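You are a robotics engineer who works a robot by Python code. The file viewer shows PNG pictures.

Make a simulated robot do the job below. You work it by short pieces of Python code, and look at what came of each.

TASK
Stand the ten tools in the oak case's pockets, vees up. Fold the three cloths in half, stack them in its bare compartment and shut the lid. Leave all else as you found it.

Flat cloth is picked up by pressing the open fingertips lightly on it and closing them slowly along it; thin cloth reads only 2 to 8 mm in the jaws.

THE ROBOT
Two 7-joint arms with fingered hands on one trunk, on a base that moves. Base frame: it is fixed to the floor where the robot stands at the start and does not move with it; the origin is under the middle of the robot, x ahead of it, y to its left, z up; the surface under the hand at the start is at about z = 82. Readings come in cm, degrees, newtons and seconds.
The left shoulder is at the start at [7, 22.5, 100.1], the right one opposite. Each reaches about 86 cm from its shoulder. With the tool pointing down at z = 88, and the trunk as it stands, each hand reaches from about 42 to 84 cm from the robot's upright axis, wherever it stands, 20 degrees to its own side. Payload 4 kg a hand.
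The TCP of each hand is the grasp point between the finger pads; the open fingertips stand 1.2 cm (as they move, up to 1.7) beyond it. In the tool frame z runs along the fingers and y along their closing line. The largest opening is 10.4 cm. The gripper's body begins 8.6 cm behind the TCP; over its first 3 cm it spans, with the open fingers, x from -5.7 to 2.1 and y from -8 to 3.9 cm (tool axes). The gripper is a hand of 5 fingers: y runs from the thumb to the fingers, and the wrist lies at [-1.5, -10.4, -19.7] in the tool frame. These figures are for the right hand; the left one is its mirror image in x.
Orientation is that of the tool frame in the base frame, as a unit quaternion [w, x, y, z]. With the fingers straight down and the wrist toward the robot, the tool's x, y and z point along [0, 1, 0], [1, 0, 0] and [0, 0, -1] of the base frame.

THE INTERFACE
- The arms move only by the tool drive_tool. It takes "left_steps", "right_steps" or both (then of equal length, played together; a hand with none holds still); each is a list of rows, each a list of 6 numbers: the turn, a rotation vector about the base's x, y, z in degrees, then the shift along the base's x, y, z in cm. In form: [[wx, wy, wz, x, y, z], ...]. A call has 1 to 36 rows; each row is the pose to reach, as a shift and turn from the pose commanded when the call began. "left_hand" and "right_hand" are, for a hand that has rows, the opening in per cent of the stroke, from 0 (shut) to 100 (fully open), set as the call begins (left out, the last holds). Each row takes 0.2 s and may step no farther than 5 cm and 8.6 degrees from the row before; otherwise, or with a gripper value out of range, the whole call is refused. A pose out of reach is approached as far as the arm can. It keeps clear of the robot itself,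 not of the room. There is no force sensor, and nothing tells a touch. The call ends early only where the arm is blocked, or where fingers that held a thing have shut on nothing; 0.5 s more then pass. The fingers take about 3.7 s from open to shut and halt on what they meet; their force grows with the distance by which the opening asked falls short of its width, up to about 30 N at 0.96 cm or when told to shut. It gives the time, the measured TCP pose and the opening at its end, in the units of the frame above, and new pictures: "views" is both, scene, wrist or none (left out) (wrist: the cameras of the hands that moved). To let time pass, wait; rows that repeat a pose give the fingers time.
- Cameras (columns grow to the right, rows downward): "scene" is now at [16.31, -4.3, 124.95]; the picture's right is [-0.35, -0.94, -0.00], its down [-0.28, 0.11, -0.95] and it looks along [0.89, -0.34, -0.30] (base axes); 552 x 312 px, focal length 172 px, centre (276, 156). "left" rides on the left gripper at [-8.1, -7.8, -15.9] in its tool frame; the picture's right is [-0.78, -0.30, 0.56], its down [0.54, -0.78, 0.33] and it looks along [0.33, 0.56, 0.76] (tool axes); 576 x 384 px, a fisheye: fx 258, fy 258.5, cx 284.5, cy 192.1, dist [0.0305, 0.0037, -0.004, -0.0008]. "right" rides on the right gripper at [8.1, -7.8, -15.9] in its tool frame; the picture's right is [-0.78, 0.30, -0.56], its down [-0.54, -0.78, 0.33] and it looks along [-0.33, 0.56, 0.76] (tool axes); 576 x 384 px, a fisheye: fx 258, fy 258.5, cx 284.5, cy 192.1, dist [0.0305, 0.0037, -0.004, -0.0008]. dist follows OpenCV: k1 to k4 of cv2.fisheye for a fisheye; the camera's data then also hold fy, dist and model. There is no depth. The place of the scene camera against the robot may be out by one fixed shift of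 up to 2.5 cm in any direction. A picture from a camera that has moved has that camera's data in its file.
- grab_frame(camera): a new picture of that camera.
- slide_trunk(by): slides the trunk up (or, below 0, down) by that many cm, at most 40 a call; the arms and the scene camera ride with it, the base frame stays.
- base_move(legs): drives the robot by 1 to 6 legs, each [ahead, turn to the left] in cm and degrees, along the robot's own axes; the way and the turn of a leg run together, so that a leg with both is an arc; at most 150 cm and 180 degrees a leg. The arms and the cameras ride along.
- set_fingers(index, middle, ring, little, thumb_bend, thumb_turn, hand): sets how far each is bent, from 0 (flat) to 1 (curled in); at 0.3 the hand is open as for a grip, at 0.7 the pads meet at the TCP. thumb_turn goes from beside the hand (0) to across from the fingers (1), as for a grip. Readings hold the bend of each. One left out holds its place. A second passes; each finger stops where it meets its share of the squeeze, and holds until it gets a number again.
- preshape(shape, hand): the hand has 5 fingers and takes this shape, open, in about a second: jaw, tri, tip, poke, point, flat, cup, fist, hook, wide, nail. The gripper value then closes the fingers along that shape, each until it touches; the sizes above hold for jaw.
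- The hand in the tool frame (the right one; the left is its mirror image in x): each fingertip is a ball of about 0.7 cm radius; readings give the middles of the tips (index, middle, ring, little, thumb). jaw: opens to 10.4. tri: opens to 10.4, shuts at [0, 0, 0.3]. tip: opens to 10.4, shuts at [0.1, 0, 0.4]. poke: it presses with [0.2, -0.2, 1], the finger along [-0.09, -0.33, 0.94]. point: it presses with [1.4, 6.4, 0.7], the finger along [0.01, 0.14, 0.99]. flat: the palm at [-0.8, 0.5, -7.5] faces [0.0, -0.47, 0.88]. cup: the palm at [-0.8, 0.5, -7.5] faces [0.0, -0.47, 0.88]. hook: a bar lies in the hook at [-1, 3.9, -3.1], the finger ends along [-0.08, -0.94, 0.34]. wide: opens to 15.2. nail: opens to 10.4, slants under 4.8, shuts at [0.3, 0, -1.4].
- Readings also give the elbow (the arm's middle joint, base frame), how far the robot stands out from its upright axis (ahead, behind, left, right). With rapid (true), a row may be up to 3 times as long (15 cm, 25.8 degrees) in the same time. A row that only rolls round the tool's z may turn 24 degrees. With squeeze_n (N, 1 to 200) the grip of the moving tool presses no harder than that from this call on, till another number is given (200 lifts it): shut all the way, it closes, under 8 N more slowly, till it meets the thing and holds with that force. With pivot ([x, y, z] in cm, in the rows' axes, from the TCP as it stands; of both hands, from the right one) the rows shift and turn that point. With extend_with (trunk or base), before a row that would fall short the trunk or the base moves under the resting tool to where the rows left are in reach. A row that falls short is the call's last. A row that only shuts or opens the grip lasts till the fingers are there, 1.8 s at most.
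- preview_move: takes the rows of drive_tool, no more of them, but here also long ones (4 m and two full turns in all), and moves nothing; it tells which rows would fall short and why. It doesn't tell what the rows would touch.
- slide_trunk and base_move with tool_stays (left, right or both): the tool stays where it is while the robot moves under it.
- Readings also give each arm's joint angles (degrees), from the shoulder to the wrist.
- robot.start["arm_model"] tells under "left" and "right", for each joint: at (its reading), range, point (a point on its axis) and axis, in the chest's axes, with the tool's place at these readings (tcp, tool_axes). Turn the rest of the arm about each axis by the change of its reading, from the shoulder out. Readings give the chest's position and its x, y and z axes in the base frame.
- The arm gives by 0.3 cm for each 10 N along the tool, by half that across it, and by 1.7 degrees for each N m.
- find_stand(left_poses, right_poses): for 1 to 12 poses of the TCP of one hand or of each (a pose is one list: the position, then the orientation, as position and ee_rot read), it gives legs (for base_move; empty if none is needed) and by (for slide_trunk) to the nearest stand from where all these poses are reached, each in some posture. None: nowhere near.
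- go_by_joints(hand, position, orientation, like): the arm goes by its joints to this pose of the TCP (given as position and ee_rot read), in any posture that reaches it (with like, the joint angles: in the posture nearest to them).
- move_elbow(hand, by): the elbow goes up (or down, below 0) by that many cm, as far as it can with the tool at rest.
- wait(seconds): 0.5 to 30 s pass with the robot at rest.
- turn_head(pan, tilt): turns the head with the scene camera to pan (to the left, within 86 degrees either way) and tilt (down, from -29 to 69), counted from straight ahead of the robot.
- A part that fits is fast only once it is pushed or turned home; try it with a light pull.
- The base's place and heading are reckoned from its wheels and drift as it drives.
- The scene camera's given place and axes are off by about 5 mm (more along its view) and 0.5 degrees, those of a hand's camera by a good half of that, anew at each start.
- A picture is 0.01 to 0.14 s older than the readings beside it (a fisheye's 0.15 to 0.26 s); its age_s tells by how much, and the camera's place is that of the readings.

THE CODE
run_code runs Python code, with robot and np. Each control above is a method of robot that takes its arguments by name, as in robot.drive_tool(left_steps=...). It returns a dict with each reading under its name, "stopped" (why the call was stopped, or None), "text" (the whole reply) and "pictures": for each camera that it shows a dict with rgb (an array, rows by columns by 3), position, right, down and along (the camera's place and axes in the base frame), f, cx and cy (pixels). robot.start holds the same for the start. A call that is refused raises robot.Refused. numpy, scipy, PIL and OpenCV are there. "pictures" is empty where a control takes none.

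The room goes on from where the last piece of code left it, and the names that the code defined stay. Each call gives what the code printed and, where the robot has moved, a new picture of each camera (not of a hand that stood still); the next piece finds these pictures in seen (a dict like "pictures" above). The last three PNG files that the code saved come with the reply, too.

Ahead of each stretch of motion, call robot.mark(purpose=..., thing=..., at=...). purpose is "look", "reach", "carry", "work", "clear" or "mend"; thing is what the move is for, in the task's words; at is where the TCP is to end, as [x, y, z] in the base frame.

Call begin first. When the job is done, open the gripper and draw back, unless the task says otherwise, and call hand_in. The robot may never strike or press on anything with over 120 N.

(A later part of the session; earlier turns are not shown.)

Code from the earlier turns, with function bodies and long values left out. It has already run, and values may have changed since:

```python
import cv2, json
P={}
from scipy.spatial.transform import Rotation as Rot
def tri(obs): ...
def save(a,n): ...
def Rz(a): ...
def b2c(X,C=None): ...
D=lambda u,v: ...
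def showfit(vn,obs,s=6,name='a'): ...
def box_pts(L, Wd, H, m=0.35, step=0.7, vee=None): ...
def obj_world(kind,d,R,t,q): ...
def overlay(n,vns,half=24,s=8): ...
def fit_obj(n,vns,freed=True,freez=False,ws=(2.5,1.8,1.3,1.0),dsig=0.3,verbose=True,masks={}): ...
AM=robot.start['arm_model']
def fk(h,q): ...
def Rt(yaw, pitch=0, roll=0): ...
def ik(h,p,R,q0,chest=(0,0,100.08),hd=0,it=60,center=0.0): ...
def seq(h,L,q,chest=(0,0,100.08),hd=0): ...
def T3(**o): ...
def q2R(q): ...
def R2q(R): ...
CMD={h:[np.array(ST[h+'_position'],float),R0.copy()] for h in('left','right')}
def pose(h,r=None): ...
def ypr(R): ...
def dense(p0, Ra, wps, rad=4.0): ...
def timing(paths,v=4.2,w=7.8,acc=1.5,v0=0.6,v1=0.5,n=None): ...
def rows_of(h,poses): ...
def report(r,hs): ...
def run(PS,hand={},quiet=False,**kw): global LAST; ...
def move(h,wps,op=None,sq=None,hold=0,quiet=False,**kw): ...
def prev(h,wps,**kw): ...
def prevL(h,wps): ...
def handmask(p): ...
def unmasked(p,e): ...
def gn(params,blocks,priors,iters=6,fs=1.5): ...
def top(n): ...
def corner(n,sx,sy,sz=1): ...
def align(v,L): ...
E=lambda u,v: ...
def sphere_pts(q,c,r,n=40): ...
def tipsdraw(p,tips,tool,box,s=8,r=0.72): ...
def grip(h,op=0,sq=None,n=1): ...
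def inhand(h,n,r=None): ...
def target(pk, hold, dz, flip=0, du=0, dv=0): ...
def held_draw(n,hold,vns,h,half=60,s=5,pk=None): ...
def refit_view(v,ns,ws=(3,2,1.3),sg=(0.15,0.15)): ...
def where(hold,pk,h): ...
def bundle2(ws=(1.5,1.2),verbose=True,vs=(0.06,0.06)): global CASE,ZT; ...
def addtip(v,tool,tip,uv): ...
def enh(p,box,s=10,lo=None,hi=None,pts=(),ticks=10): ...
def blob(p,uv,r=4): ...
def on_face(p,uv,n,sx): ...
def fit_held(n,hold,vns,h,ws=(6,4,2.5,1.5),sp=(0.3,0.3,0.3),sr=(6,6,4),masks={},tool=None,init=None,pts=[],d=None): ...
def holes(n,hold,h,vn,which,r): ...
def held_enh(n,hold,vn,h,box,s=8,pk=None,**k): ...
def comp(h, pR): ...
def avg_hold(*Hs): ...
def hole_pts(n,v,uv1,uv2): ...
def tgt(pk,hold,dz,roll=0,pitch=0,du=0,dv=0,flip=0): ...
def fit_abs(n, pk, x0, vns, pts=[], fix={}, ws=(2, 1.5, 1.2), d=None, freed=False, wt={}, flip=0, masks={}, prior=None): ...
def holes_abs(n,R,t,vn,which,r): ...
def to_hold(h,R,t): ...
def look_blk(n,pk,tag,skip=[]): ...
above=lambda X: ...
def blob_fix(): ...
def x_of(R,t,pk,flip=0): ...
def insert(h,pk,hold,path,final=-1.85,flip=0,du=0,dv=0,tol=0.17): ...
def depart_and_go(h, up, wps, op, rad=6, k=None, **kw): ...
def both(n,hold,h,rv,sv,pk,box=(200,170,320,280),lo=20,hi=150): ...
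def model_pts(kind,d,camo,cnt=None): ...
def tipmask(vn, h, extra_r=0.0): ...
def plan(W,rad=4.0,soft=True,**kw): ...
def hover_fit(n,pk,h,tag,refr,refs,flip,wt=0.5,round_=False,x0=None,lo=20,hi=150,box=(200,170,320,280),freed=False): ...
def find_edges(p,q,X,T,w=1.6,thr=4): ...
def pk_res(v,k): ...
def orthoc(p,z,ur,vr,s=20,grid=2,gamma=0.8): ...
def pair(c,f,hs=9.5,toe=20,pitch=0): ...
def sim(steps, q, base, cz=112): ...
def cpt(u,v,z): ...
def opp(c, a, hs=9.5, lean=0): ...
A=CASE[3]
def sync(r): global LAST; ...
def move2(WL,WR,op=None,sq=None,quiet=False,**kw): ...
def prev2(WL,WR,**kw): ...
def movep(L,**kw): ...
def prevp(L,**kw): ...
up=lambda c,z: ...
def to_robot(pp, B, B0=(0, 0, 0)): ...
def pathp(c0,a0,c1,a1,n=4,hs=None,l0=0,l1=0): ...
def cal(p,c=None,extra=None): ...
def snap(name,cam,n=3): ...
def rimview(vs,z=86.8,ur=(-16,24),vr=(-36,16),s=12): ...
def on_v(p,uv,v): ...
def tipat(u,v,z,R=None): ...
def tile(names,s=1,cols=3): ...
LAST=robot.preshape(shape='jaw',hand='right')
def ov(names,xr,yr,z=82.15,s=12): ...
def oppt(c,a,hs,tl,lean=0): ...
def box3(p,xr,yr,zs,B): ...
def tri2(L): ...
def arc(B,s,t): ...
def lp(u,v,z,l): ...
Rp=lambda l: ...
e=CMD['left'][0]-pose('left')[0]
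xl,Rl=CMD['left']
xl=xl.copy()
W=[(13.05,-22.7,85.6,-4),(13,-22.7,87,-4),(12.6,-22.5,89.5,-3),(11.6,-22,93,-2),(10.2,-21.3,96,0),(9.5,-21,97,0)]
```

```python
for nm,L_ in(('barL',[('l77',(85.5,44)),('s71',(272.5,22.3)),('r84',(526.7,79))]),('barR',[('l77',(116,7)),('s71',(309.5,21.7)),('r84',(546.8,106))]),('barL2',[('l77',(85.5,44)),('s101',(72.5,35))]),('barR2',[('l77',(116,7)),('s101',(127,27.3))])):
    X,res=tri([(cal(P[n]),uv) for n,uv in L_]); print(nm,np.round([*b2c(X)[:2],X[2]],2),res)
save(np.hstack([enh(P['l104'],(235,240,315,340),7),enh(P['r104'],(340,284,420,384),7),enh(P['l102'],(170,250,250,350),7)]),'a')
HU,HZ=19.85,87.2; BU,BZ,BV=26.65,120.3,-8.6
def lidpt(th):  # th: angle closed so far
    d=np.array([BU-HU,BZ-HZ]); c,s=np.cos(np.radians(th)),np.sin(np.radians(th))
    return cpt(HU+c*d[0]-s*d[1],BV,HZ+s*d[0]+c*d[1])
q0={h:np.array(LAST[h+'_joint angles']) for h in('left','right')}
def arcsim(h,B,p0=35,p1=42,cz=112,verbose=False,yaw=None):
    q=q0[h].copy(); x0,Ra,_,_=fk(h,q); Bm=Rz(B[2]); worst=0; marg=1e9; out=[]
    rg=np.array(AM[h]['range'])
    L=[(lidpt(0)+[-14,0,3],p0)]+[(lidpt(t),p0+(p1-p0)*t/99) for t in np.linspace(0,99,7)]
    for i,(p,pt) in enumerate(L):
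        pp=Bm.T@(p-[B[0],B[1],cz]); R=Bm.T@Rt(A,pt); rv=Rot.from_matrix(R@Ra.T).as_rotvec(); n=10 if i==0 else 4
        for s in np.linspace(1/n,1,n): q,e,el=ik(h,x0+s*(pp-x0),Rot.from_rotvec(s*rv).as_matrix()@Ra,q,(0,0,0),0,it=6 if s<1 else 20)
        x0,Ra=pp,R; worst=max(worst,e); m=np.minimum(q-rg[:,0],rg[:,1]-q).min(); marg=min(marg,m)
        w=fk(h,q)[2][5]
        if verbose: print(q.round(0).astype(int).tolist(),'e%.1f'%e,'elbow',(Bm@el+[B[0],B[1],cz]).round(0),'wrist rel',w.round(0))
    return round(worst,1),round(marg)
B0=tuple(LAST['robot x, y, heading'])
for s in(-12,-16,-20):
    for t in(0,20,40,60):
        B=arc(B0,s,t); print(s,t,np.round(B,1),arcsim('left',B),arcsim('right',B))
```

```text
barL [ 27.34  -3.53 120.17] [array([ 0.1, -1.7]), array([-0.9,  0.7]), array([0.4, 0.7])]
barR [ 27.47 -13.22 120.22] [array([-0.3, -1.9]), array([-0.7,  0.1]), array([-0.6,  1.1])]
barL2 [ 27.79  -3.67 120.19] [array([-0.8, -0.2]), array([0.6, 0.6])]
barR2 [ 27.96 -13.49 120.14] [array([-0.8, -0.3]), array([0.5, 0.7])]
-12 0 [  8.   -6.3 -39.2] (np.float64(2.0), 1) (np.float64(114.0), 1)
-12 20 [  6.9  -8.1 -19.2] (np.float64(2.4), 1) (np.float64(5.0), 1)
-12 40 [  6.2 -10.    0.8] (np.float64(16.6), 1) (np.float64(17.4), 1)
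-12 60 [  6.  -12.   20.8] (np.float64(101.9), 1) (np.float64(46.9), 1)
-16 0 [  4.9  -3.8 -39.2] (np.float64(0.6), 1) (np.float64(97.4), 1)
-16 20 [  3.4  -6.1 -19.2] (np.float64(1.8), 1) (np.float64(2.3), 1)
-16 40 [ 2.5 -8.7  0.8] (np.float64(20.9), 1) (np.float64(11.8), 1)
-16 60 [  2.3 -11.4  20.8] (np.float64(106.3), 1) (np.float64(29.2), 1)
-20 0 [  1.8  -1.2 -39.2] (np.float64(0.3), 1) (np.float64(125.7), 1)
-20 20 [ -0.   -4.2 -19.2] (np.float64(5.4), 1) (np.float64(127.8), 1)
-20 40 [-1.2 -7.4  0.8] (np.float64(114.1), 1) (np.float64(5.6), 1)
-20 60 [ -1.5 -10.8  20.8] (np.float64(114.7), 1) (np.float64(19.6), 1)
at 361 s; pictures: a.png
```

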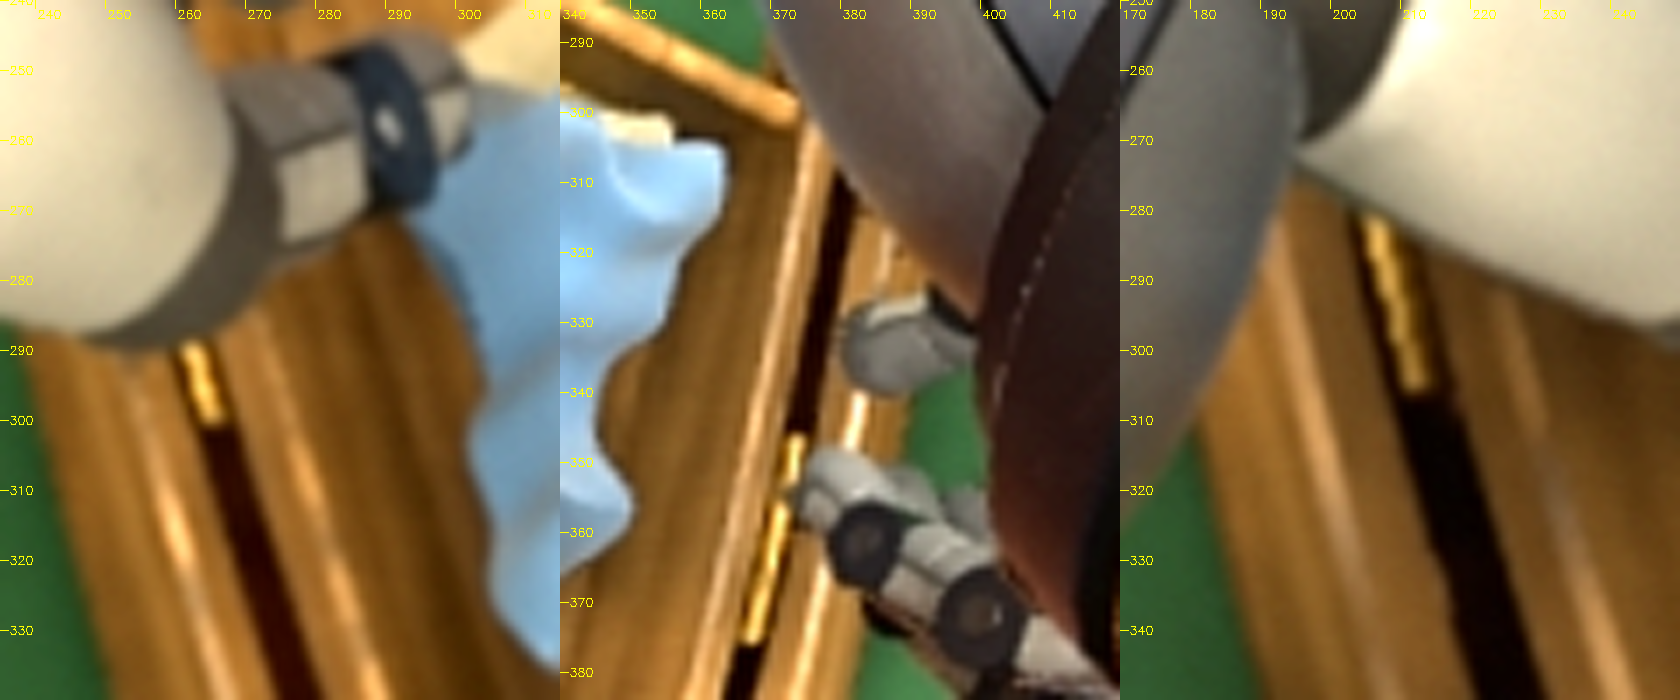

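```python
X,res=tri([(cal(P['l104']),(265.5,301)),(cal(P['r104']),(374,346)),(cal(P['l102']),(212.5,306))]); print('hinge',np.round([*b2c(X)[:2],X[2]],2),res)
BU=27.6
for h,s,t,p0,p1 in(('left',-16,0,35,42),('left',-16,0,50,20),('left',-18,8,50,10),('right',-16,20,35,42),('right',-16,22,55,15),('right',-14,25,55,10)):
    B=arc(B0,s,t); print(h,s,t,p0,p1,np.round(B,1)); arcsim(h,B,p0,p1,verbose=True)
```

```text
hinge [ 20.22 -19.89  86.74] [array([-0.3, -0.2]), array([-0.2, -0.2]), array([-0. ,  0.1])]
left -16 0 35 42 [  4.9  -3.8 -39.2]
[116, 26, -91, 80, 39, -95, 77] e0.0 elbow [ 54.   2. 125.] wrist rel [53. 12. 21.]
[108, 23, -90, 51, 34, -72, 66] e0.0 elbow [ 54.  -1. 122.] wrist rel [63. 20. 18.]
[112, 29, -90, 78, 34, -89, 75] e0.0 elbow [ 55.   3. 123.] wrist rel [55. 15. 19.]
[121, 29, -101, 97, 43, -100, 92] e0.0 elbow [ 54.   4. 127.] wrist rel [47.  9. 17.]
[133, 20, -117, 111, 57, -102, 115] e0.0 elbow [ 49.   2. 133.] wrist rel [40.  4. 12.]
[137, 6, -124, 120, 67, -103, 137] e0.0 elbow [ 44.  -4. 135.] wrist rel [34.  0.  4.]
[129, -7, -128, 122, 71, -106, 155] e0.0 elbow [ 41. -12. 131.] wrist rel [30. -3. -5.]
[110, -14, -134, 117, 64, -114, 165] e0.3 elbow [ 42. -17. 122.] wrist rel [ 28.  -4. -15.]
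left -16 0 50 20 [  4.9  -3.8 -39.2]
[108, 28, -87, 89, 17, -98, 79] e0.0 elbow [ 56.   2. 121.] wrist rel [51. 10. 16.]
[101, 27, -86, 64, 12, -73, 76] e0.0 elbow [ 56.   1. 118.] wrist rel [62. 19. 13.]
[104, 30, -84, 83, 19, -92, 76] e0.0 elbow [ 56.   3. 120.] wrist rel [54. 14. 16.]
[115, 30, -95, 98, 35, -104, 89] e0.0 elbow [ 55.   4. 125.] wrist rel [47.  9. 16.]
[132, 22, -114, 110, 59, -102, 112] e0.0 elbow [ 50.   2. 132.] wrist rel [40.  5. 13.]
[135, 13, -120, 118, 71, -99, 129] e0.0 elbow [ 46.  -1. 134.] wrist rel [36.  1.  8.]
[128, 5, -121, 122, 73, -99, 144] e0.0 elbow [ 46.  -7. 132.] wrist rel [33. -1.  1.]
[112, 3, -123, 121, 65, -102, 151] e0.0 elbow [ 49. -10. 123.] wrist rel [32. -1. -7.]
left -18 8 50 10 [  2.6  -3.5 -31.2]
[105, 16, -84, 76, 15, -89, 76] e0.0 elbow [ 51.   2. 120.] wrist rel [54.  4. 16.]
[100, 9, -82, 40, 11, -60, 73] e0.0 elbow [ 50.  -2. 118.] wrist rel [66. 11. 13.]
[101, 16, -79, 67, 17, -83, 71] e0.0 elbow [ 51.   2. 119.] wrist rel [58.  7. 16.]
[107, 18, -84, 84, 30, -98, 79] e0.0 elbow [ 51.   4. 122.] wrist rel [50.  4. 17.]
[122, 16, -102, 97, 54, -99, 101] e0.0 elbow [ 48.   4. 129.] wrist rel [44.  0. 14.]
[128, 11, -112, 107, 68, -95, 117] e0.0 elbow [ 45.   2. 132.] wrist rel [39. -2. 10.]
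[122, 6, -114, 112, 70, -94, 129] e0.0 elbow [ 46.  -1. 129.] wrist rel [36. -3.  3.]
[108, 6, -115, 112, 63, -94, 134] e0.0 elbow [ 48.  -3. 121.] wrist rel [36. -4. -5.]
right -16 20 35 42 [  3.4  -6.1 -19.2]
[106, 17, -76, 71, 49, -58, 48] e0.0 elbow [ 29. -47. 121.] wrist rel [55. -7. 21.]
[105, -16, -73, 3, 68, -33, 10] e3.3 elbow [ 35. -29. 120.] wrist rel [66. -3. 16.]
[106, 11, -81, 60, 50, -50, 48] e0.0 elbow [ 31. -44. 121.] wrist rel [58. -5. 19.]
[104, 25, -80, 92, 41, -63, 63] e0.0 elbow [ 27. -51. 120.] wrist rel [49. -8. 17.]
[100, 35, -80, 116, 34, -72, 74] e0.0 elbow [ 23. -55. 117.] wrist rel [ 40. -10.  12.]
[93, 41, -84, 134, 22, -80, 83] e0.0 elbow [ 21. -57. 114.] wrist rel [ 34. -12.   4.]
[78, 44, -90, 143, 0, -85, 87] e0.0 elbow [ 19. -58. 107.] wrist rel [ 29. -13.  -5.]
[55, 45, -92, 139, -25, -80, 87] e0.0 elbow [ 15. -57.  98.] wrist rel [ 27. -13. -15.]
right -16 22 55 15 [  3.3  -6.4 -17.2]
[86, 21, -59, 87, 14, -56, 55] e0.0 elbow [ 30. -49. 111.] wrist rel [52. -9. 14.]
[93, -1, -63, 36, 13, -26, 52] e0.0 elbow [ 35. -38. 114.] wrist rel [66. -5. 11.]
[91, 15, -63, 73, 22, -52, 52] e0.0 elbow [ 32. -46. 113.] wrist rel [57. -7. 14.]
[90, 25, -63, 96, 28, -69, 55] e0.0 elbow [ 29. -51. 113.] wrist rel [48. -9. 15.]
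[90, 33, -65, 115, 35, -80, 63] e0.0 elbow [ 26. -54. 113.] wrist rel [ 41. -11.  13.]
[90, 40, -73, 129, 38, -85, 73] e0.0 elbow [ 23. -57. 113.] wrist rel [ 35. -12.   8.]
[87, 43, -84, 138, 34, -85, 82] e0.0 elbow [ 21. -58. 111.] wrist rel [ 32. -13.   2.]
[78, 44, -91, 137, 25, -83, 84] e0.0 elbow [ 21. -58. 107.] wrist rel [ 32. -13.  -6.]
right -14 25 55 10 [  4.9  -7.6 -14.2]
[86, 26, -59, 94, 14, -61, 57] e0.0 elbow [ 32. -51. 111.] wrist rel [ 50. -11.  14.]
[90, 8, -63, 52, 10, -35, 56] e0.0 elbow [ 37. -42. 113.] wrist rel [63. -8. 11.]
[90, 20, -62, 81, 21, -58, 53] e0.0 elbow [ 34. -48. 113.] wrist rel [54. -9. 15.]
[90, 29, -62, 102, 30, -75, 56] e0.0 elbow [ 32. -52. 113.] wrist rel [ 46. -11.  16.]
[93, 37, -67, 119, 39, -85, 66] e0.0 elbow [ 28. -56. 114.] wrist rel [ 39. -12.  14.]
[97, 43, -77, 132, 45, -87, 78] e0.0 elbow [ 26. -58. 116.] wrist rel [ 33. -13.   9.]
[96, 45, -89, 141, 42, -87, 88] e0.0 elbow [ 25. -58. 115.] wrist rel [ 31. -13.   3.]
[85, 45, -97, 140, 33, -84, 90] e0.0 elbow [ 25. -58. 110.] wrist rel [ 31. -13.  -5.]
at 361 s; pictures: none, as the robot has not moved
```

```python
robot.mark(purpose='mend',thing='yellow cloth',at=cpt(-6.9,-28,84.1).round(1).tolist())
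LAST=robot.preshape(shape='poke',hand='right')
tp=np.array(LAST['right_fingertips'][0]); print(LAST['right_fingertips'])
Rk=Rt(55,-10)
e=CMD['right'][0]-pose('right')[0]
def tipat(u,v,z,e=e): return (cpt(u,v,z)-Rk@tp+e,Rk)
W=[tipat(-7.0,-26.3,91.5),tipat(-6.9,-27.9,86)]
prev('right',W)
move('right',W,v=3)
x,R=pose('right'); w=x+R@np.array(LAST['right_fingertips'][0]); print(b2c(w)[:2],w[2])
snap('l105','left',6); snap('r105','right',4)
a=orthoc(P['l105'],83.25,(-12,0),(-32,-22),60,1); uu,vv=b2c(w)[:2]; cv2.circle(a,(int((-22-vv)*60),int((0-uu)*60)),42,(255,0,255),1)
save(np.hstack([a,enh(P['l105'],(390,70,510,190),6)]),'a')
```

```text
[[0.21, 0.68, 0.51], [-0.9, -0.35, -4.59], [-2.52, -0.7, -5.02], [-3.74, -0.85, -5.71], [1.05, 0.06, -3.95]]
10 every row is in reach
right fingertips at the last pose, as now bent (base frame): [[50.7, -47.6, 86.0], [51.6, -48.3, 91.2], [52.7, -49.5, 91.7], [53.7, -50.3, 92.4], [50.2, -47.0, 90.4]]
right t 365.3 pos [ 50.55 -48.19  86.62] err [-0.08  0.15  0.11] ypr [55.2 -9.8  0.1] open 0.0 q [ 82.  35. -86. 101.  97. -67. -31.] elb [19.2, -66.9, 107.6]
[ -7.14429317 -28.36311961] 86.33547470018253
at 365 s; pictures: scene, right, a.png
```

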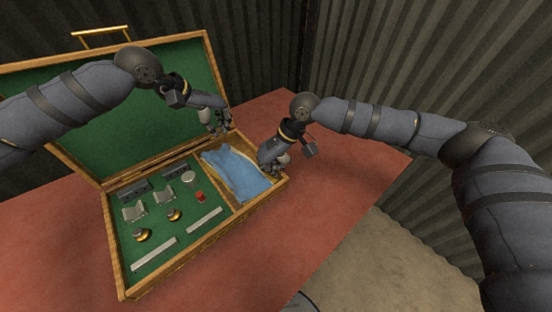

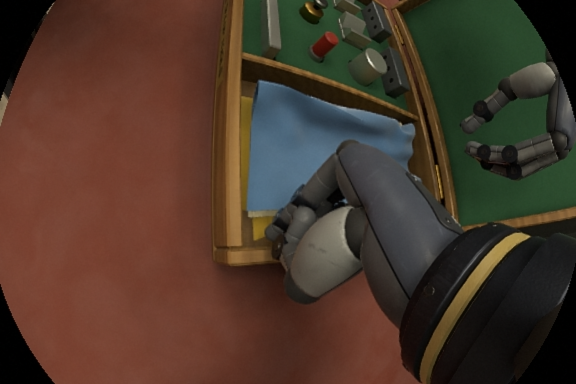

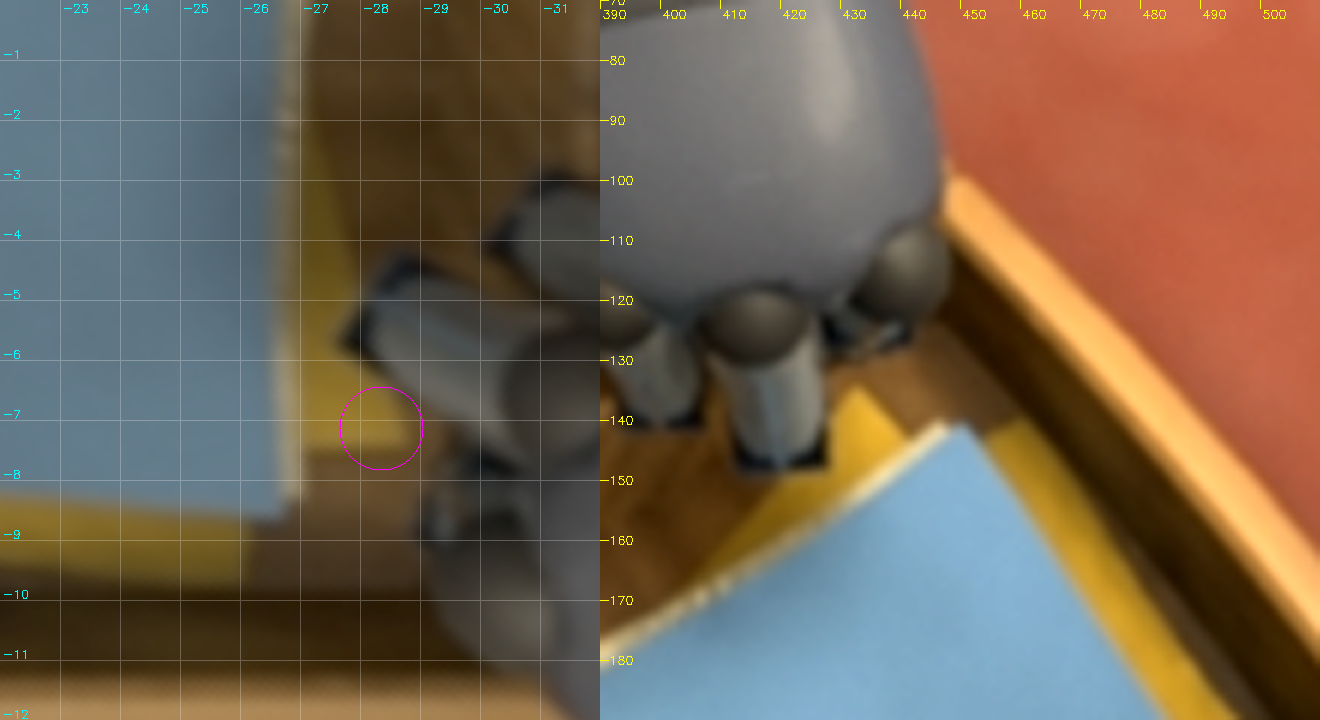

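```python
tp=np.array(LAST['right_fingertips'][0]); print(tp)
e=CMD['right'][0]-pose('right')[0]
run({'right':[tipat(-6.75,-27.9,z,e) for z in(85.3,84.5,84.0,83.72)]})
x,R=pose('right'); w=x+R@np.array(LAST['right_fingertips'][0]); print(b2c(w)[:2],w[2],e)
snap('l106','left',4)
save(enh(P['l106'],(390,70,510,190),6),'a')
```

```text
[0.18 0.11 0.27]
right t 366.5 pos [ 51.1  -47.44  84.37] err [0.04 0.47 0.47] ypr [ 55.1 -10.4  -0.3] open 0.0 q [ 80.  33. -87. 100.  94. -66. -31.] elb [20.0, -66.4, 106.4]
[ -6.65752759 -27.57422083] 84.08381127325919 [ 0.08313098 -0.15478143 -0.10966729]
at 366 s; pictures: scene, right, a.png
```

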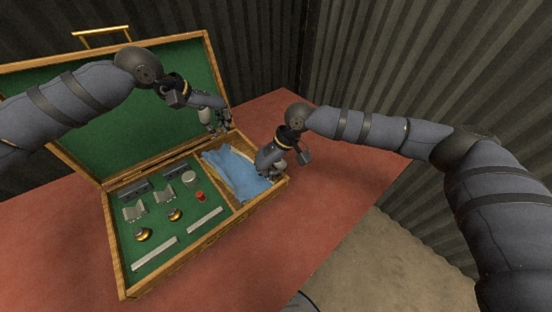

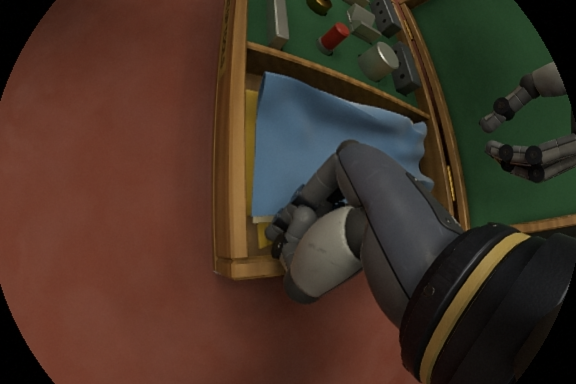

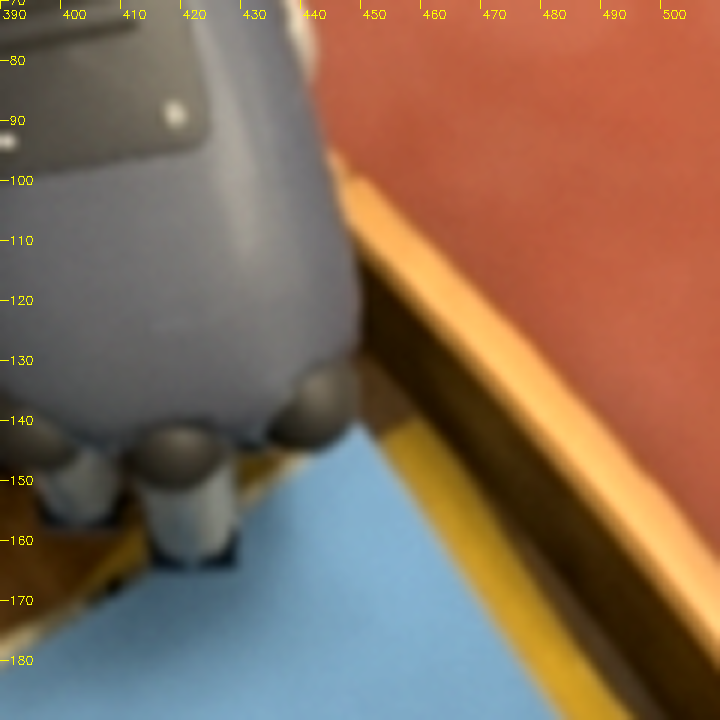

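```python
pts=[(-7.1,-27.85,83.85),(-7.55,-27.75,83.85),(-8.0,-27.55,83.85),(-8.3,-27.25,83.85),(-8.4,-27.0,83.85),(-8.4,-27.05,84.3),(-8.3,-27.4,85.4),(-8.1,-27.7,87.3),(-8.3,-28.2,90),(-9.2,-29.2,92.6),(-10.6,-30.6,94.4),(-11.5,-31.5,95)]
run({'right':[tipat(*p,e) for p in pts]})
snap('l107','left',8); snap('r107','right',6); snap('s107','scene',6); P['s107']['extra']=P['s46']['extra']
save(np.hstack([orthoc(P['r107'],83.3,(-12,0),(-32,-22),60,1),orthoc(P['l107'],83.3,(-12,0),(-32,-22),60,1)]),'a')
save(rimview(['s107','l107','r107'],z=84.1,ur=(-14,22),vr=(-36,-8),s=18),'b')
```

```text
right t 369.4 pos [ 45.95 -50.97  95.34] err [-0.09  0.14  0.16] ypr [ 55.1 -10.2  -0.1] open 0.0 q [ 88.  43. -79. 107. 105. -76. -31.] elb [14.7, -68.3, 111.3]
at 369 s; pictures: scene, right, a.png, b.png
```

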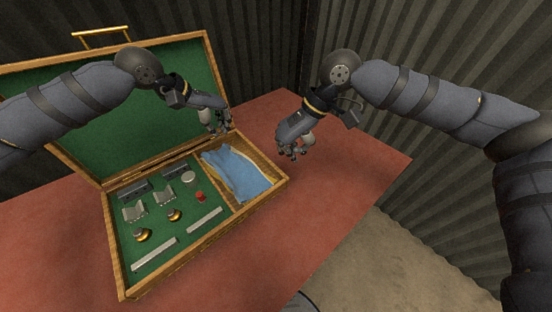

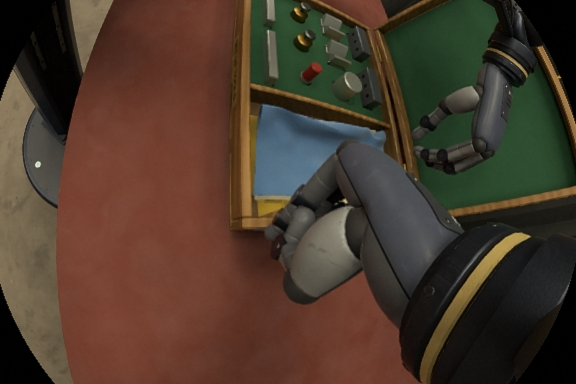

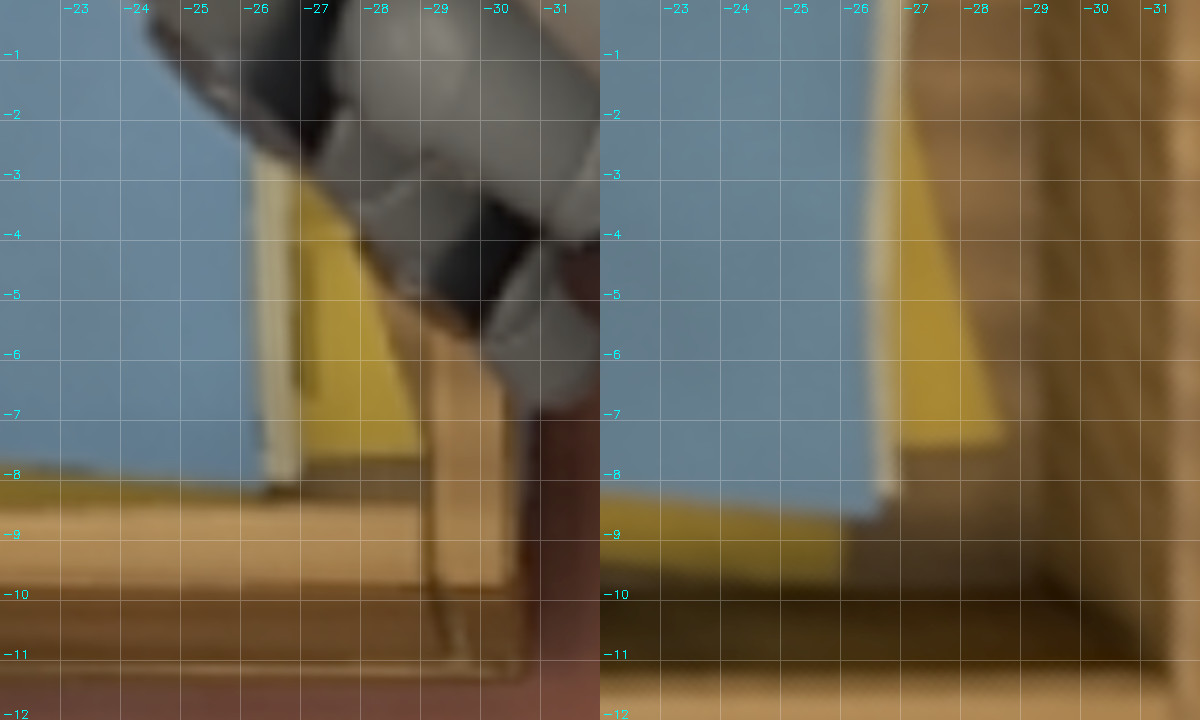

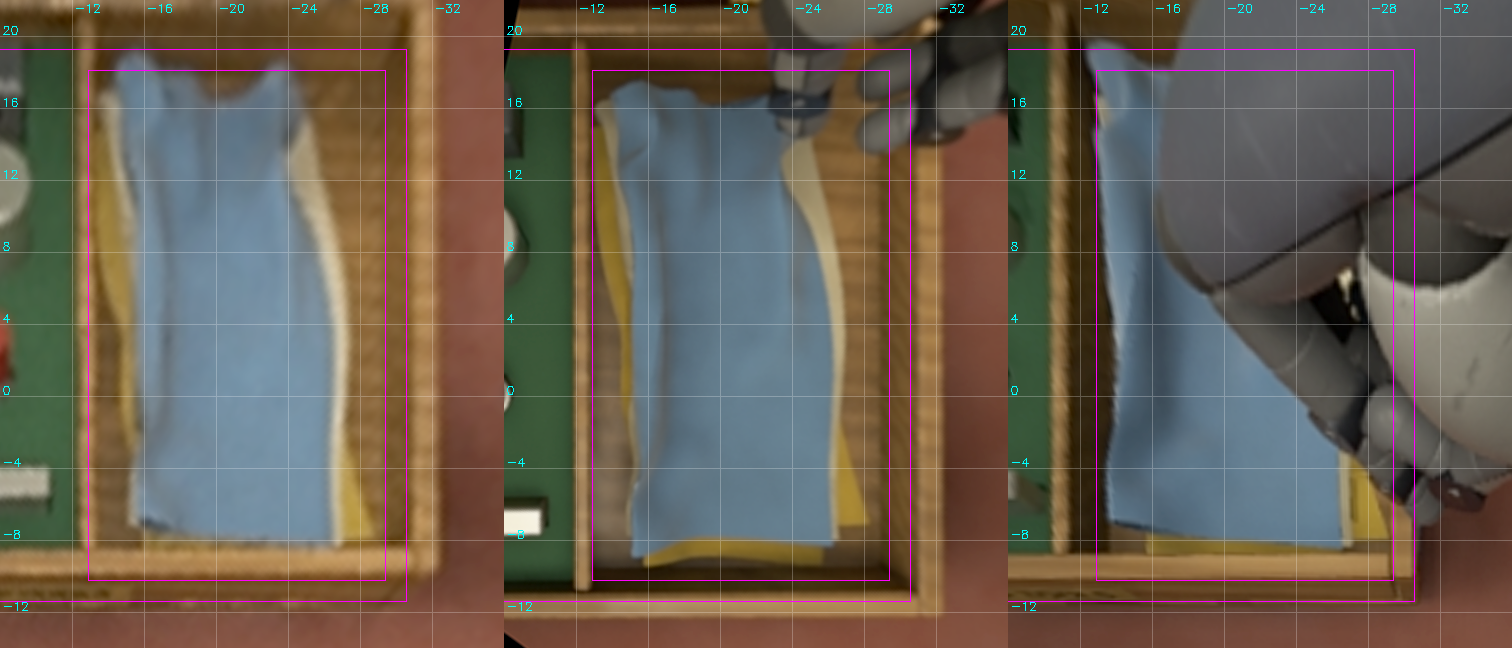

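```python
r=robot.set_fingers(thumb_turn=0.15,thumb_bend=0.45,hand='right'); LAST=r
print(r['right_fingertips'],r['right_bend'])
snap('s108','scene',6); snap('r108','right',2); snap('l108','left',4)
save(np.hstack([enh(P['s108'],(255,90,335,170),8),enh(P['r108'],(200,120,400,320),3)[:600].repeat(1,0) if False else cv2.resize(enh(P['r108'],(180,120,400,340),3),(640,640))]),'a')
```

```text
[[0.18, 0.11, 0.27], [-0.91, -0.4, -4.69], [-2.54, -0.67, -5.47], [-3.72, -0.91, -6.12], [2.98, -2.03, -1.21]] [0.71, 0.93, 0.95, 0.96, 0.5, 0.81]
at 371 s; pictures: scene, right, a.png
```

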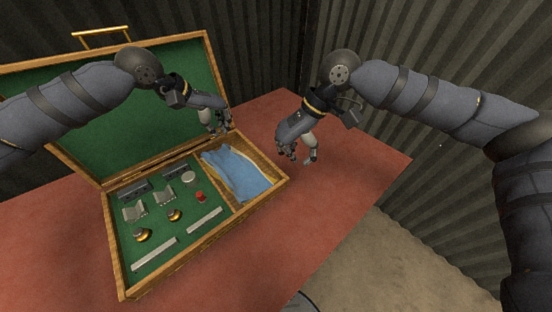

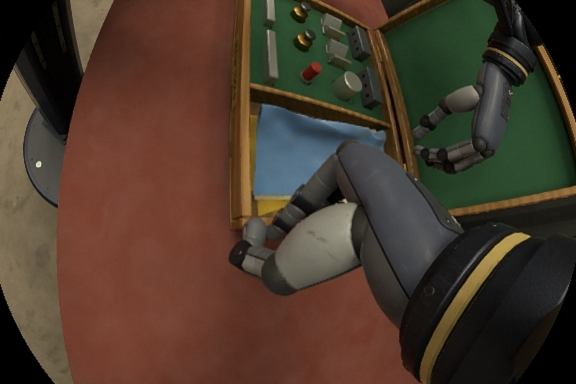

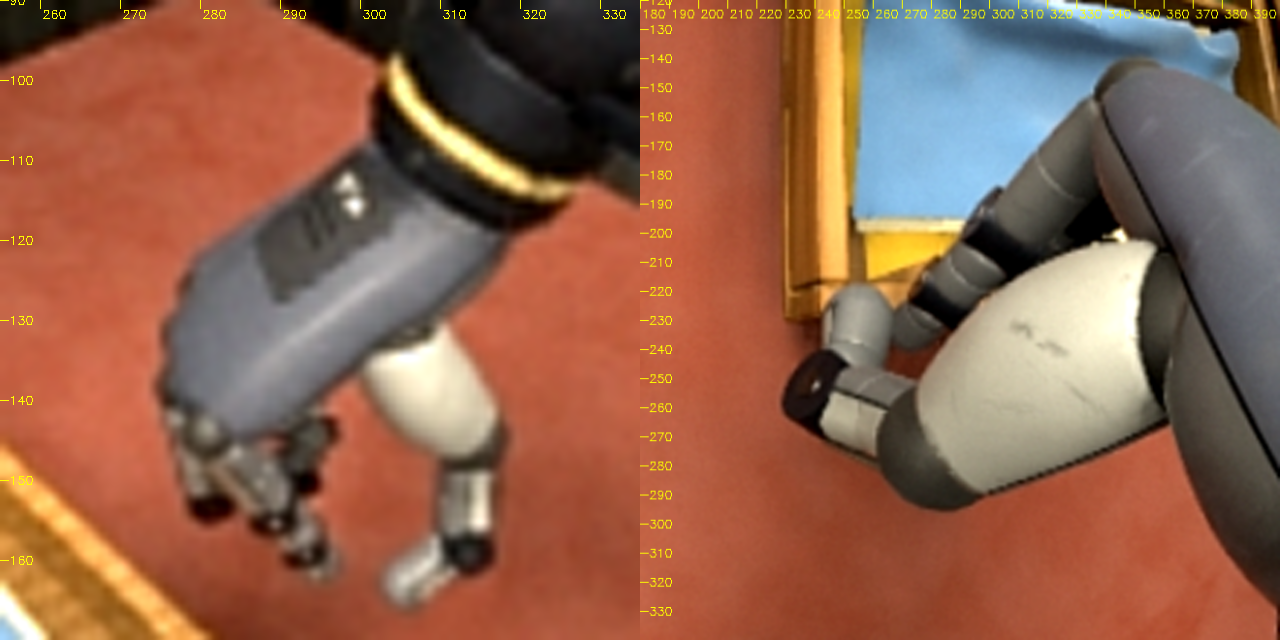

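```python
r=robot.grab_frame(camera='scene'); print(r.get('right_fingertips'),r.get('right_bend'))
snap('s108','scene',6); snap('r108','right',2)
save(np.hstack([enh(P['s108'],(255,90,335,170),8),cv2.resize(enh(P['r108'],(140,120,400,380),3),(640,640))]),'a')
```

```text
None None
at 371 s; pictures: a.png
```

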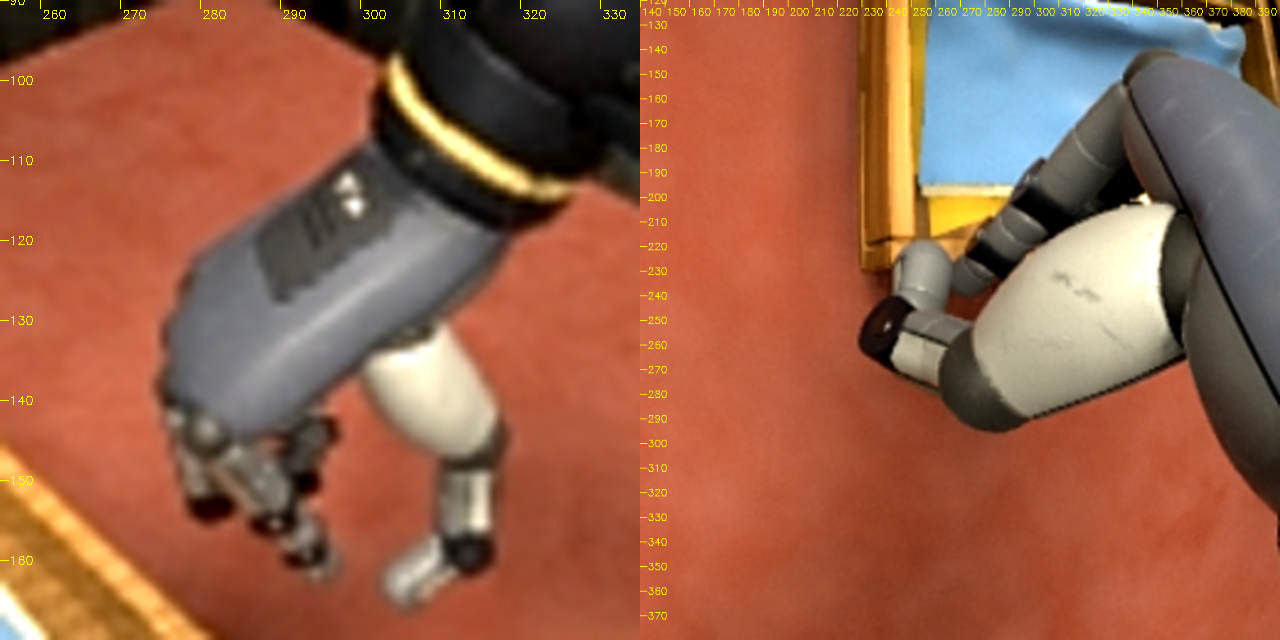

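```python
r=robot.set_fingers(thumb_turn=0.0,thumb_bend=0.0,hand='right'); LAST=r
print(r['right_fingertips'],r['right_bend'])
snap('s108','scene',6); snap('r108','right',2)
save(np.hstack([enh(P['s108'],(255,90,335,170),8),cv2.resize(enh(P['r108'],(140,120,400,380),3),(640,640))]),'a')
```

```text
[[0.18, 0.11, 0.27], [-0.91, -0.4, -4.69], [-2.54, -0.67, -5.47], [-3.72, -0.91, -6.12], [5.24, -6.98, -1.45]] [0.71, 0.93, 0.95, 0.96, 0.13, 0.67]
at 372 s; pictures: scene, right, a.png
```

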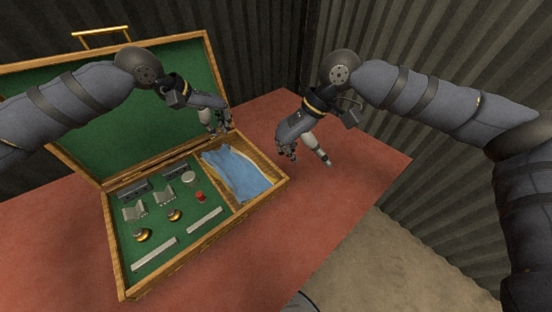

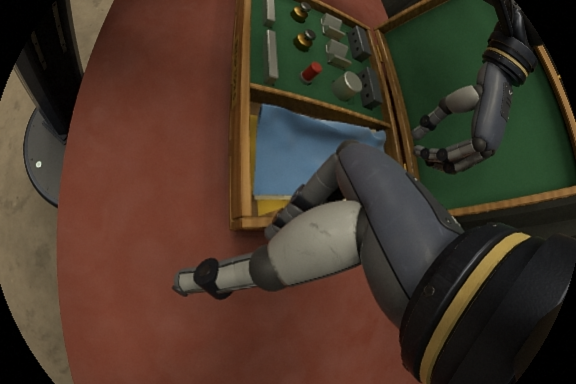

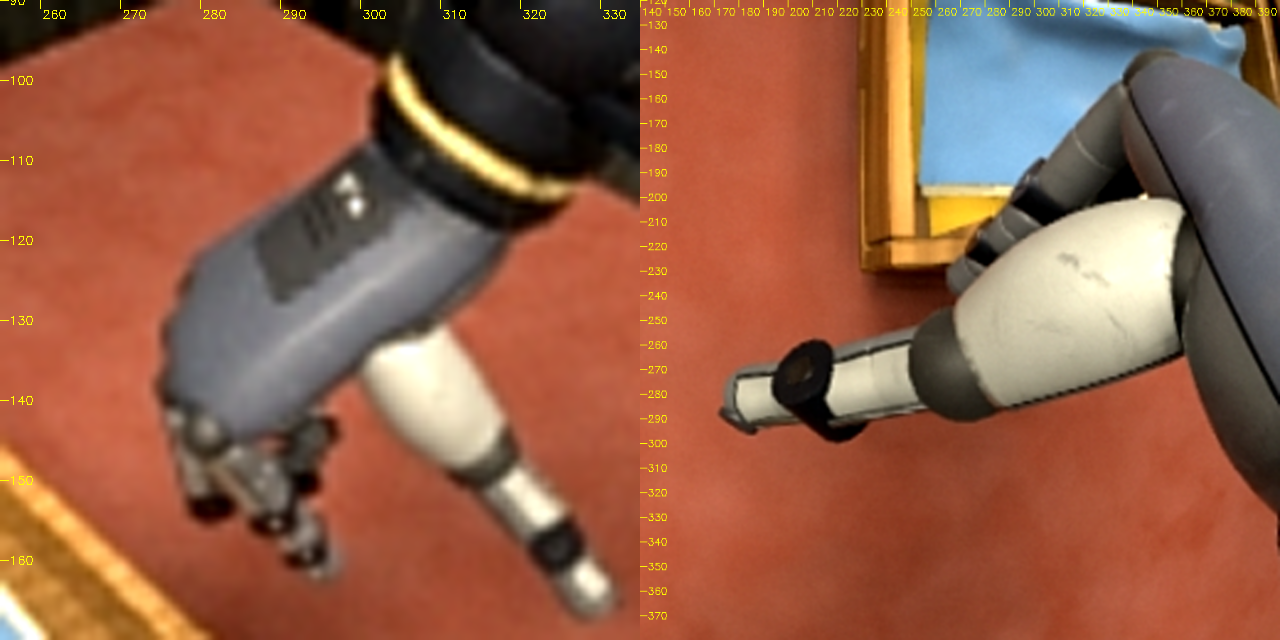

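```python
Rk=Rt(55,-7)
e=CMD['right'][0]-pose('right')[0]
pts=[(-10.2,-30.4,93.8),(-8.6,-29,91.6),(-7.4,-28.2,89),(-6.85,-27.95,86.6),(-6.75,-27.9,85),(-6.75,-27.9,84.2),(-6.75,-27.9,83.8),(-6.75,-27.9,83.65)]
run({'right':[tipat(*p,e) for p in pts]})
x,R=pose('right'); w=x+R@np.array(LAST['right_fingertips'][0]); print(b2c(w)[:2],w[2],e,LAST['right_fingertips'])
snap('r109','right',4); snap('s109','scene',6)
save(np.hstack([enh(P['s109'],(235,130,315,210),8),enh(P['r109'],(220,180,320,280),6)[:640].repeat(1,0) if False else cv2.resize(enh(P['r109'],(220,180,320,280),6),(640,640))]),'a')
```

```text
right t 374.0 pos [ 51.01 -47.7   84.13] err [-0.03  0.24  0.33] ypr [55.1 -6.9 -0.1] open 11.14 q [ 78.  35. -85. 100.  96. -64. -34.] elb [18.8, -66.7, 105.6]
[ -6.78601478 -27.88327604] 83.81815937832087 [ 0.06582975 -0.16492274 -0.13466789] [[0.21, 0.03, 0.31], [-0.91, -0.4, -4.69], [-2.54, -0.67, -5.47], [-3.72, -0.91, -6.12], [9.47, -6.09, -5.71]]
at 374 s; pictures: scene, right, a.png
```

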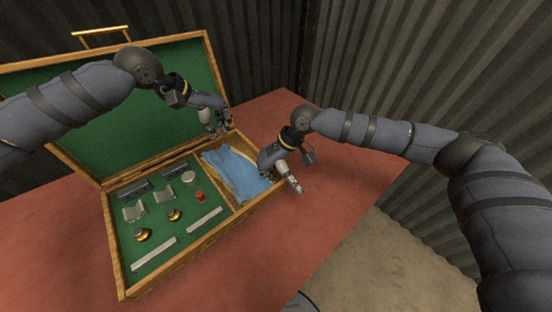

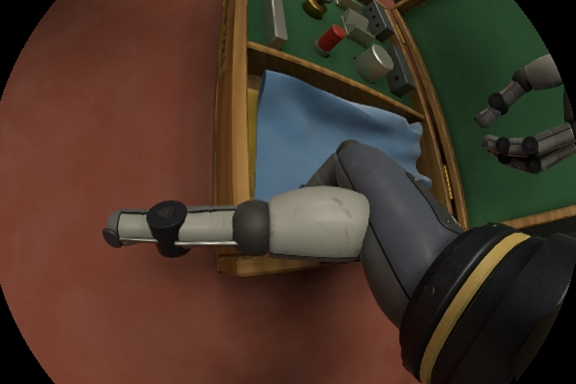

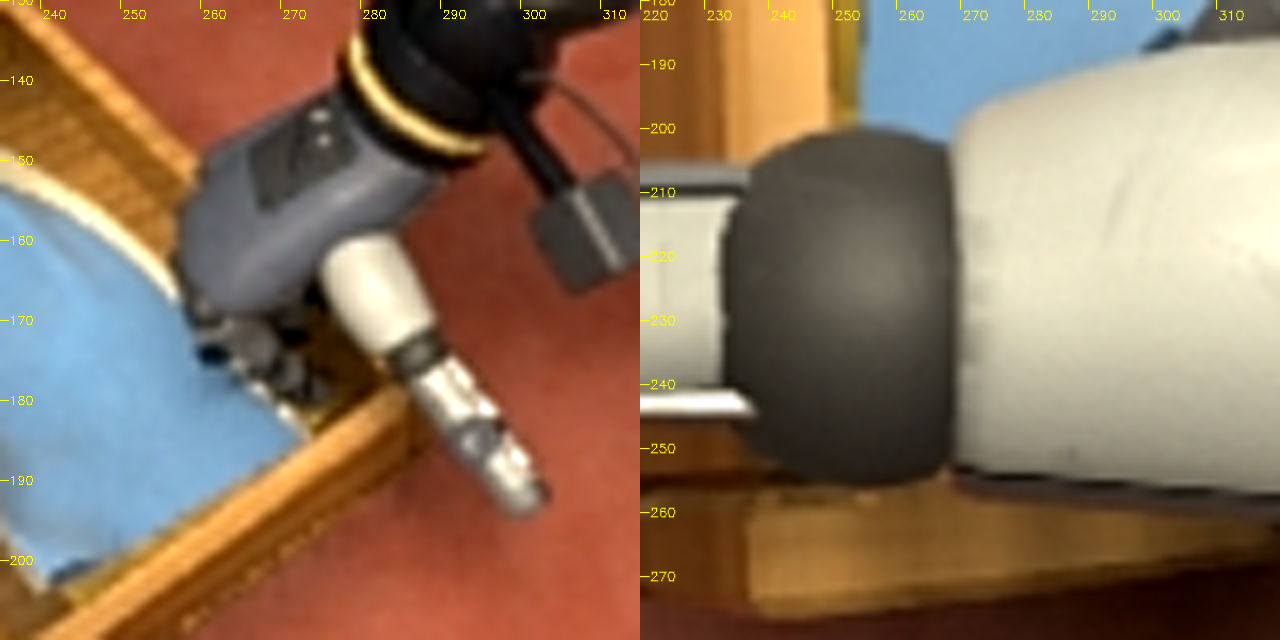

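```python
pts=[(-7.1,-27.85,83.6),(-7.55,-27.75,83.6),(-8.0,-27.55,83.6),(-8.3,-27.25,83.6),(-8.4,-27.0,83.6),(-8.4,-27.0,83.62),(-8.4,-27.05,84.3),(-8.3,-27.4,85.4),(-8.1,-27.7,87.3),(-8.3,-28.4,90),(-9.4,-30,92.6),(-11.5,-32.6,94.4),(-13.6,-35.2,95),(-14.5,-36.3,95)]
run({'right':[tipat(*p,e) for p in pts]})
snap('l110','left',8); snap('r110','right',6); snap('s110','scene',6); P['s110']['extra']=P['s46']['extra']
save(np.hstack([orthoc(P['l107'],83.3,(-12,0),(-32,-22),60,1),orthoc(P['l110'],83.3,(-12,0),(-32,-22),60,1)]),'a')
save(rimview(['s110','l110','r110'],z=84.1,ur=(-14,22),vr=(-36,-8),s=18),'b')
```

```text
right t 377.3 pos [ 42.55 -55.53  95.26] err [-0.08  0.15  0.11] ypr [55.2 -7.  -0. ] open 13.27 q [ 86.  53. -76. 107. 110. -77. -41.] elb [9.2, -68.9, 110.5]
at 377 s; pictures: scene, right, a.png, b.png
```

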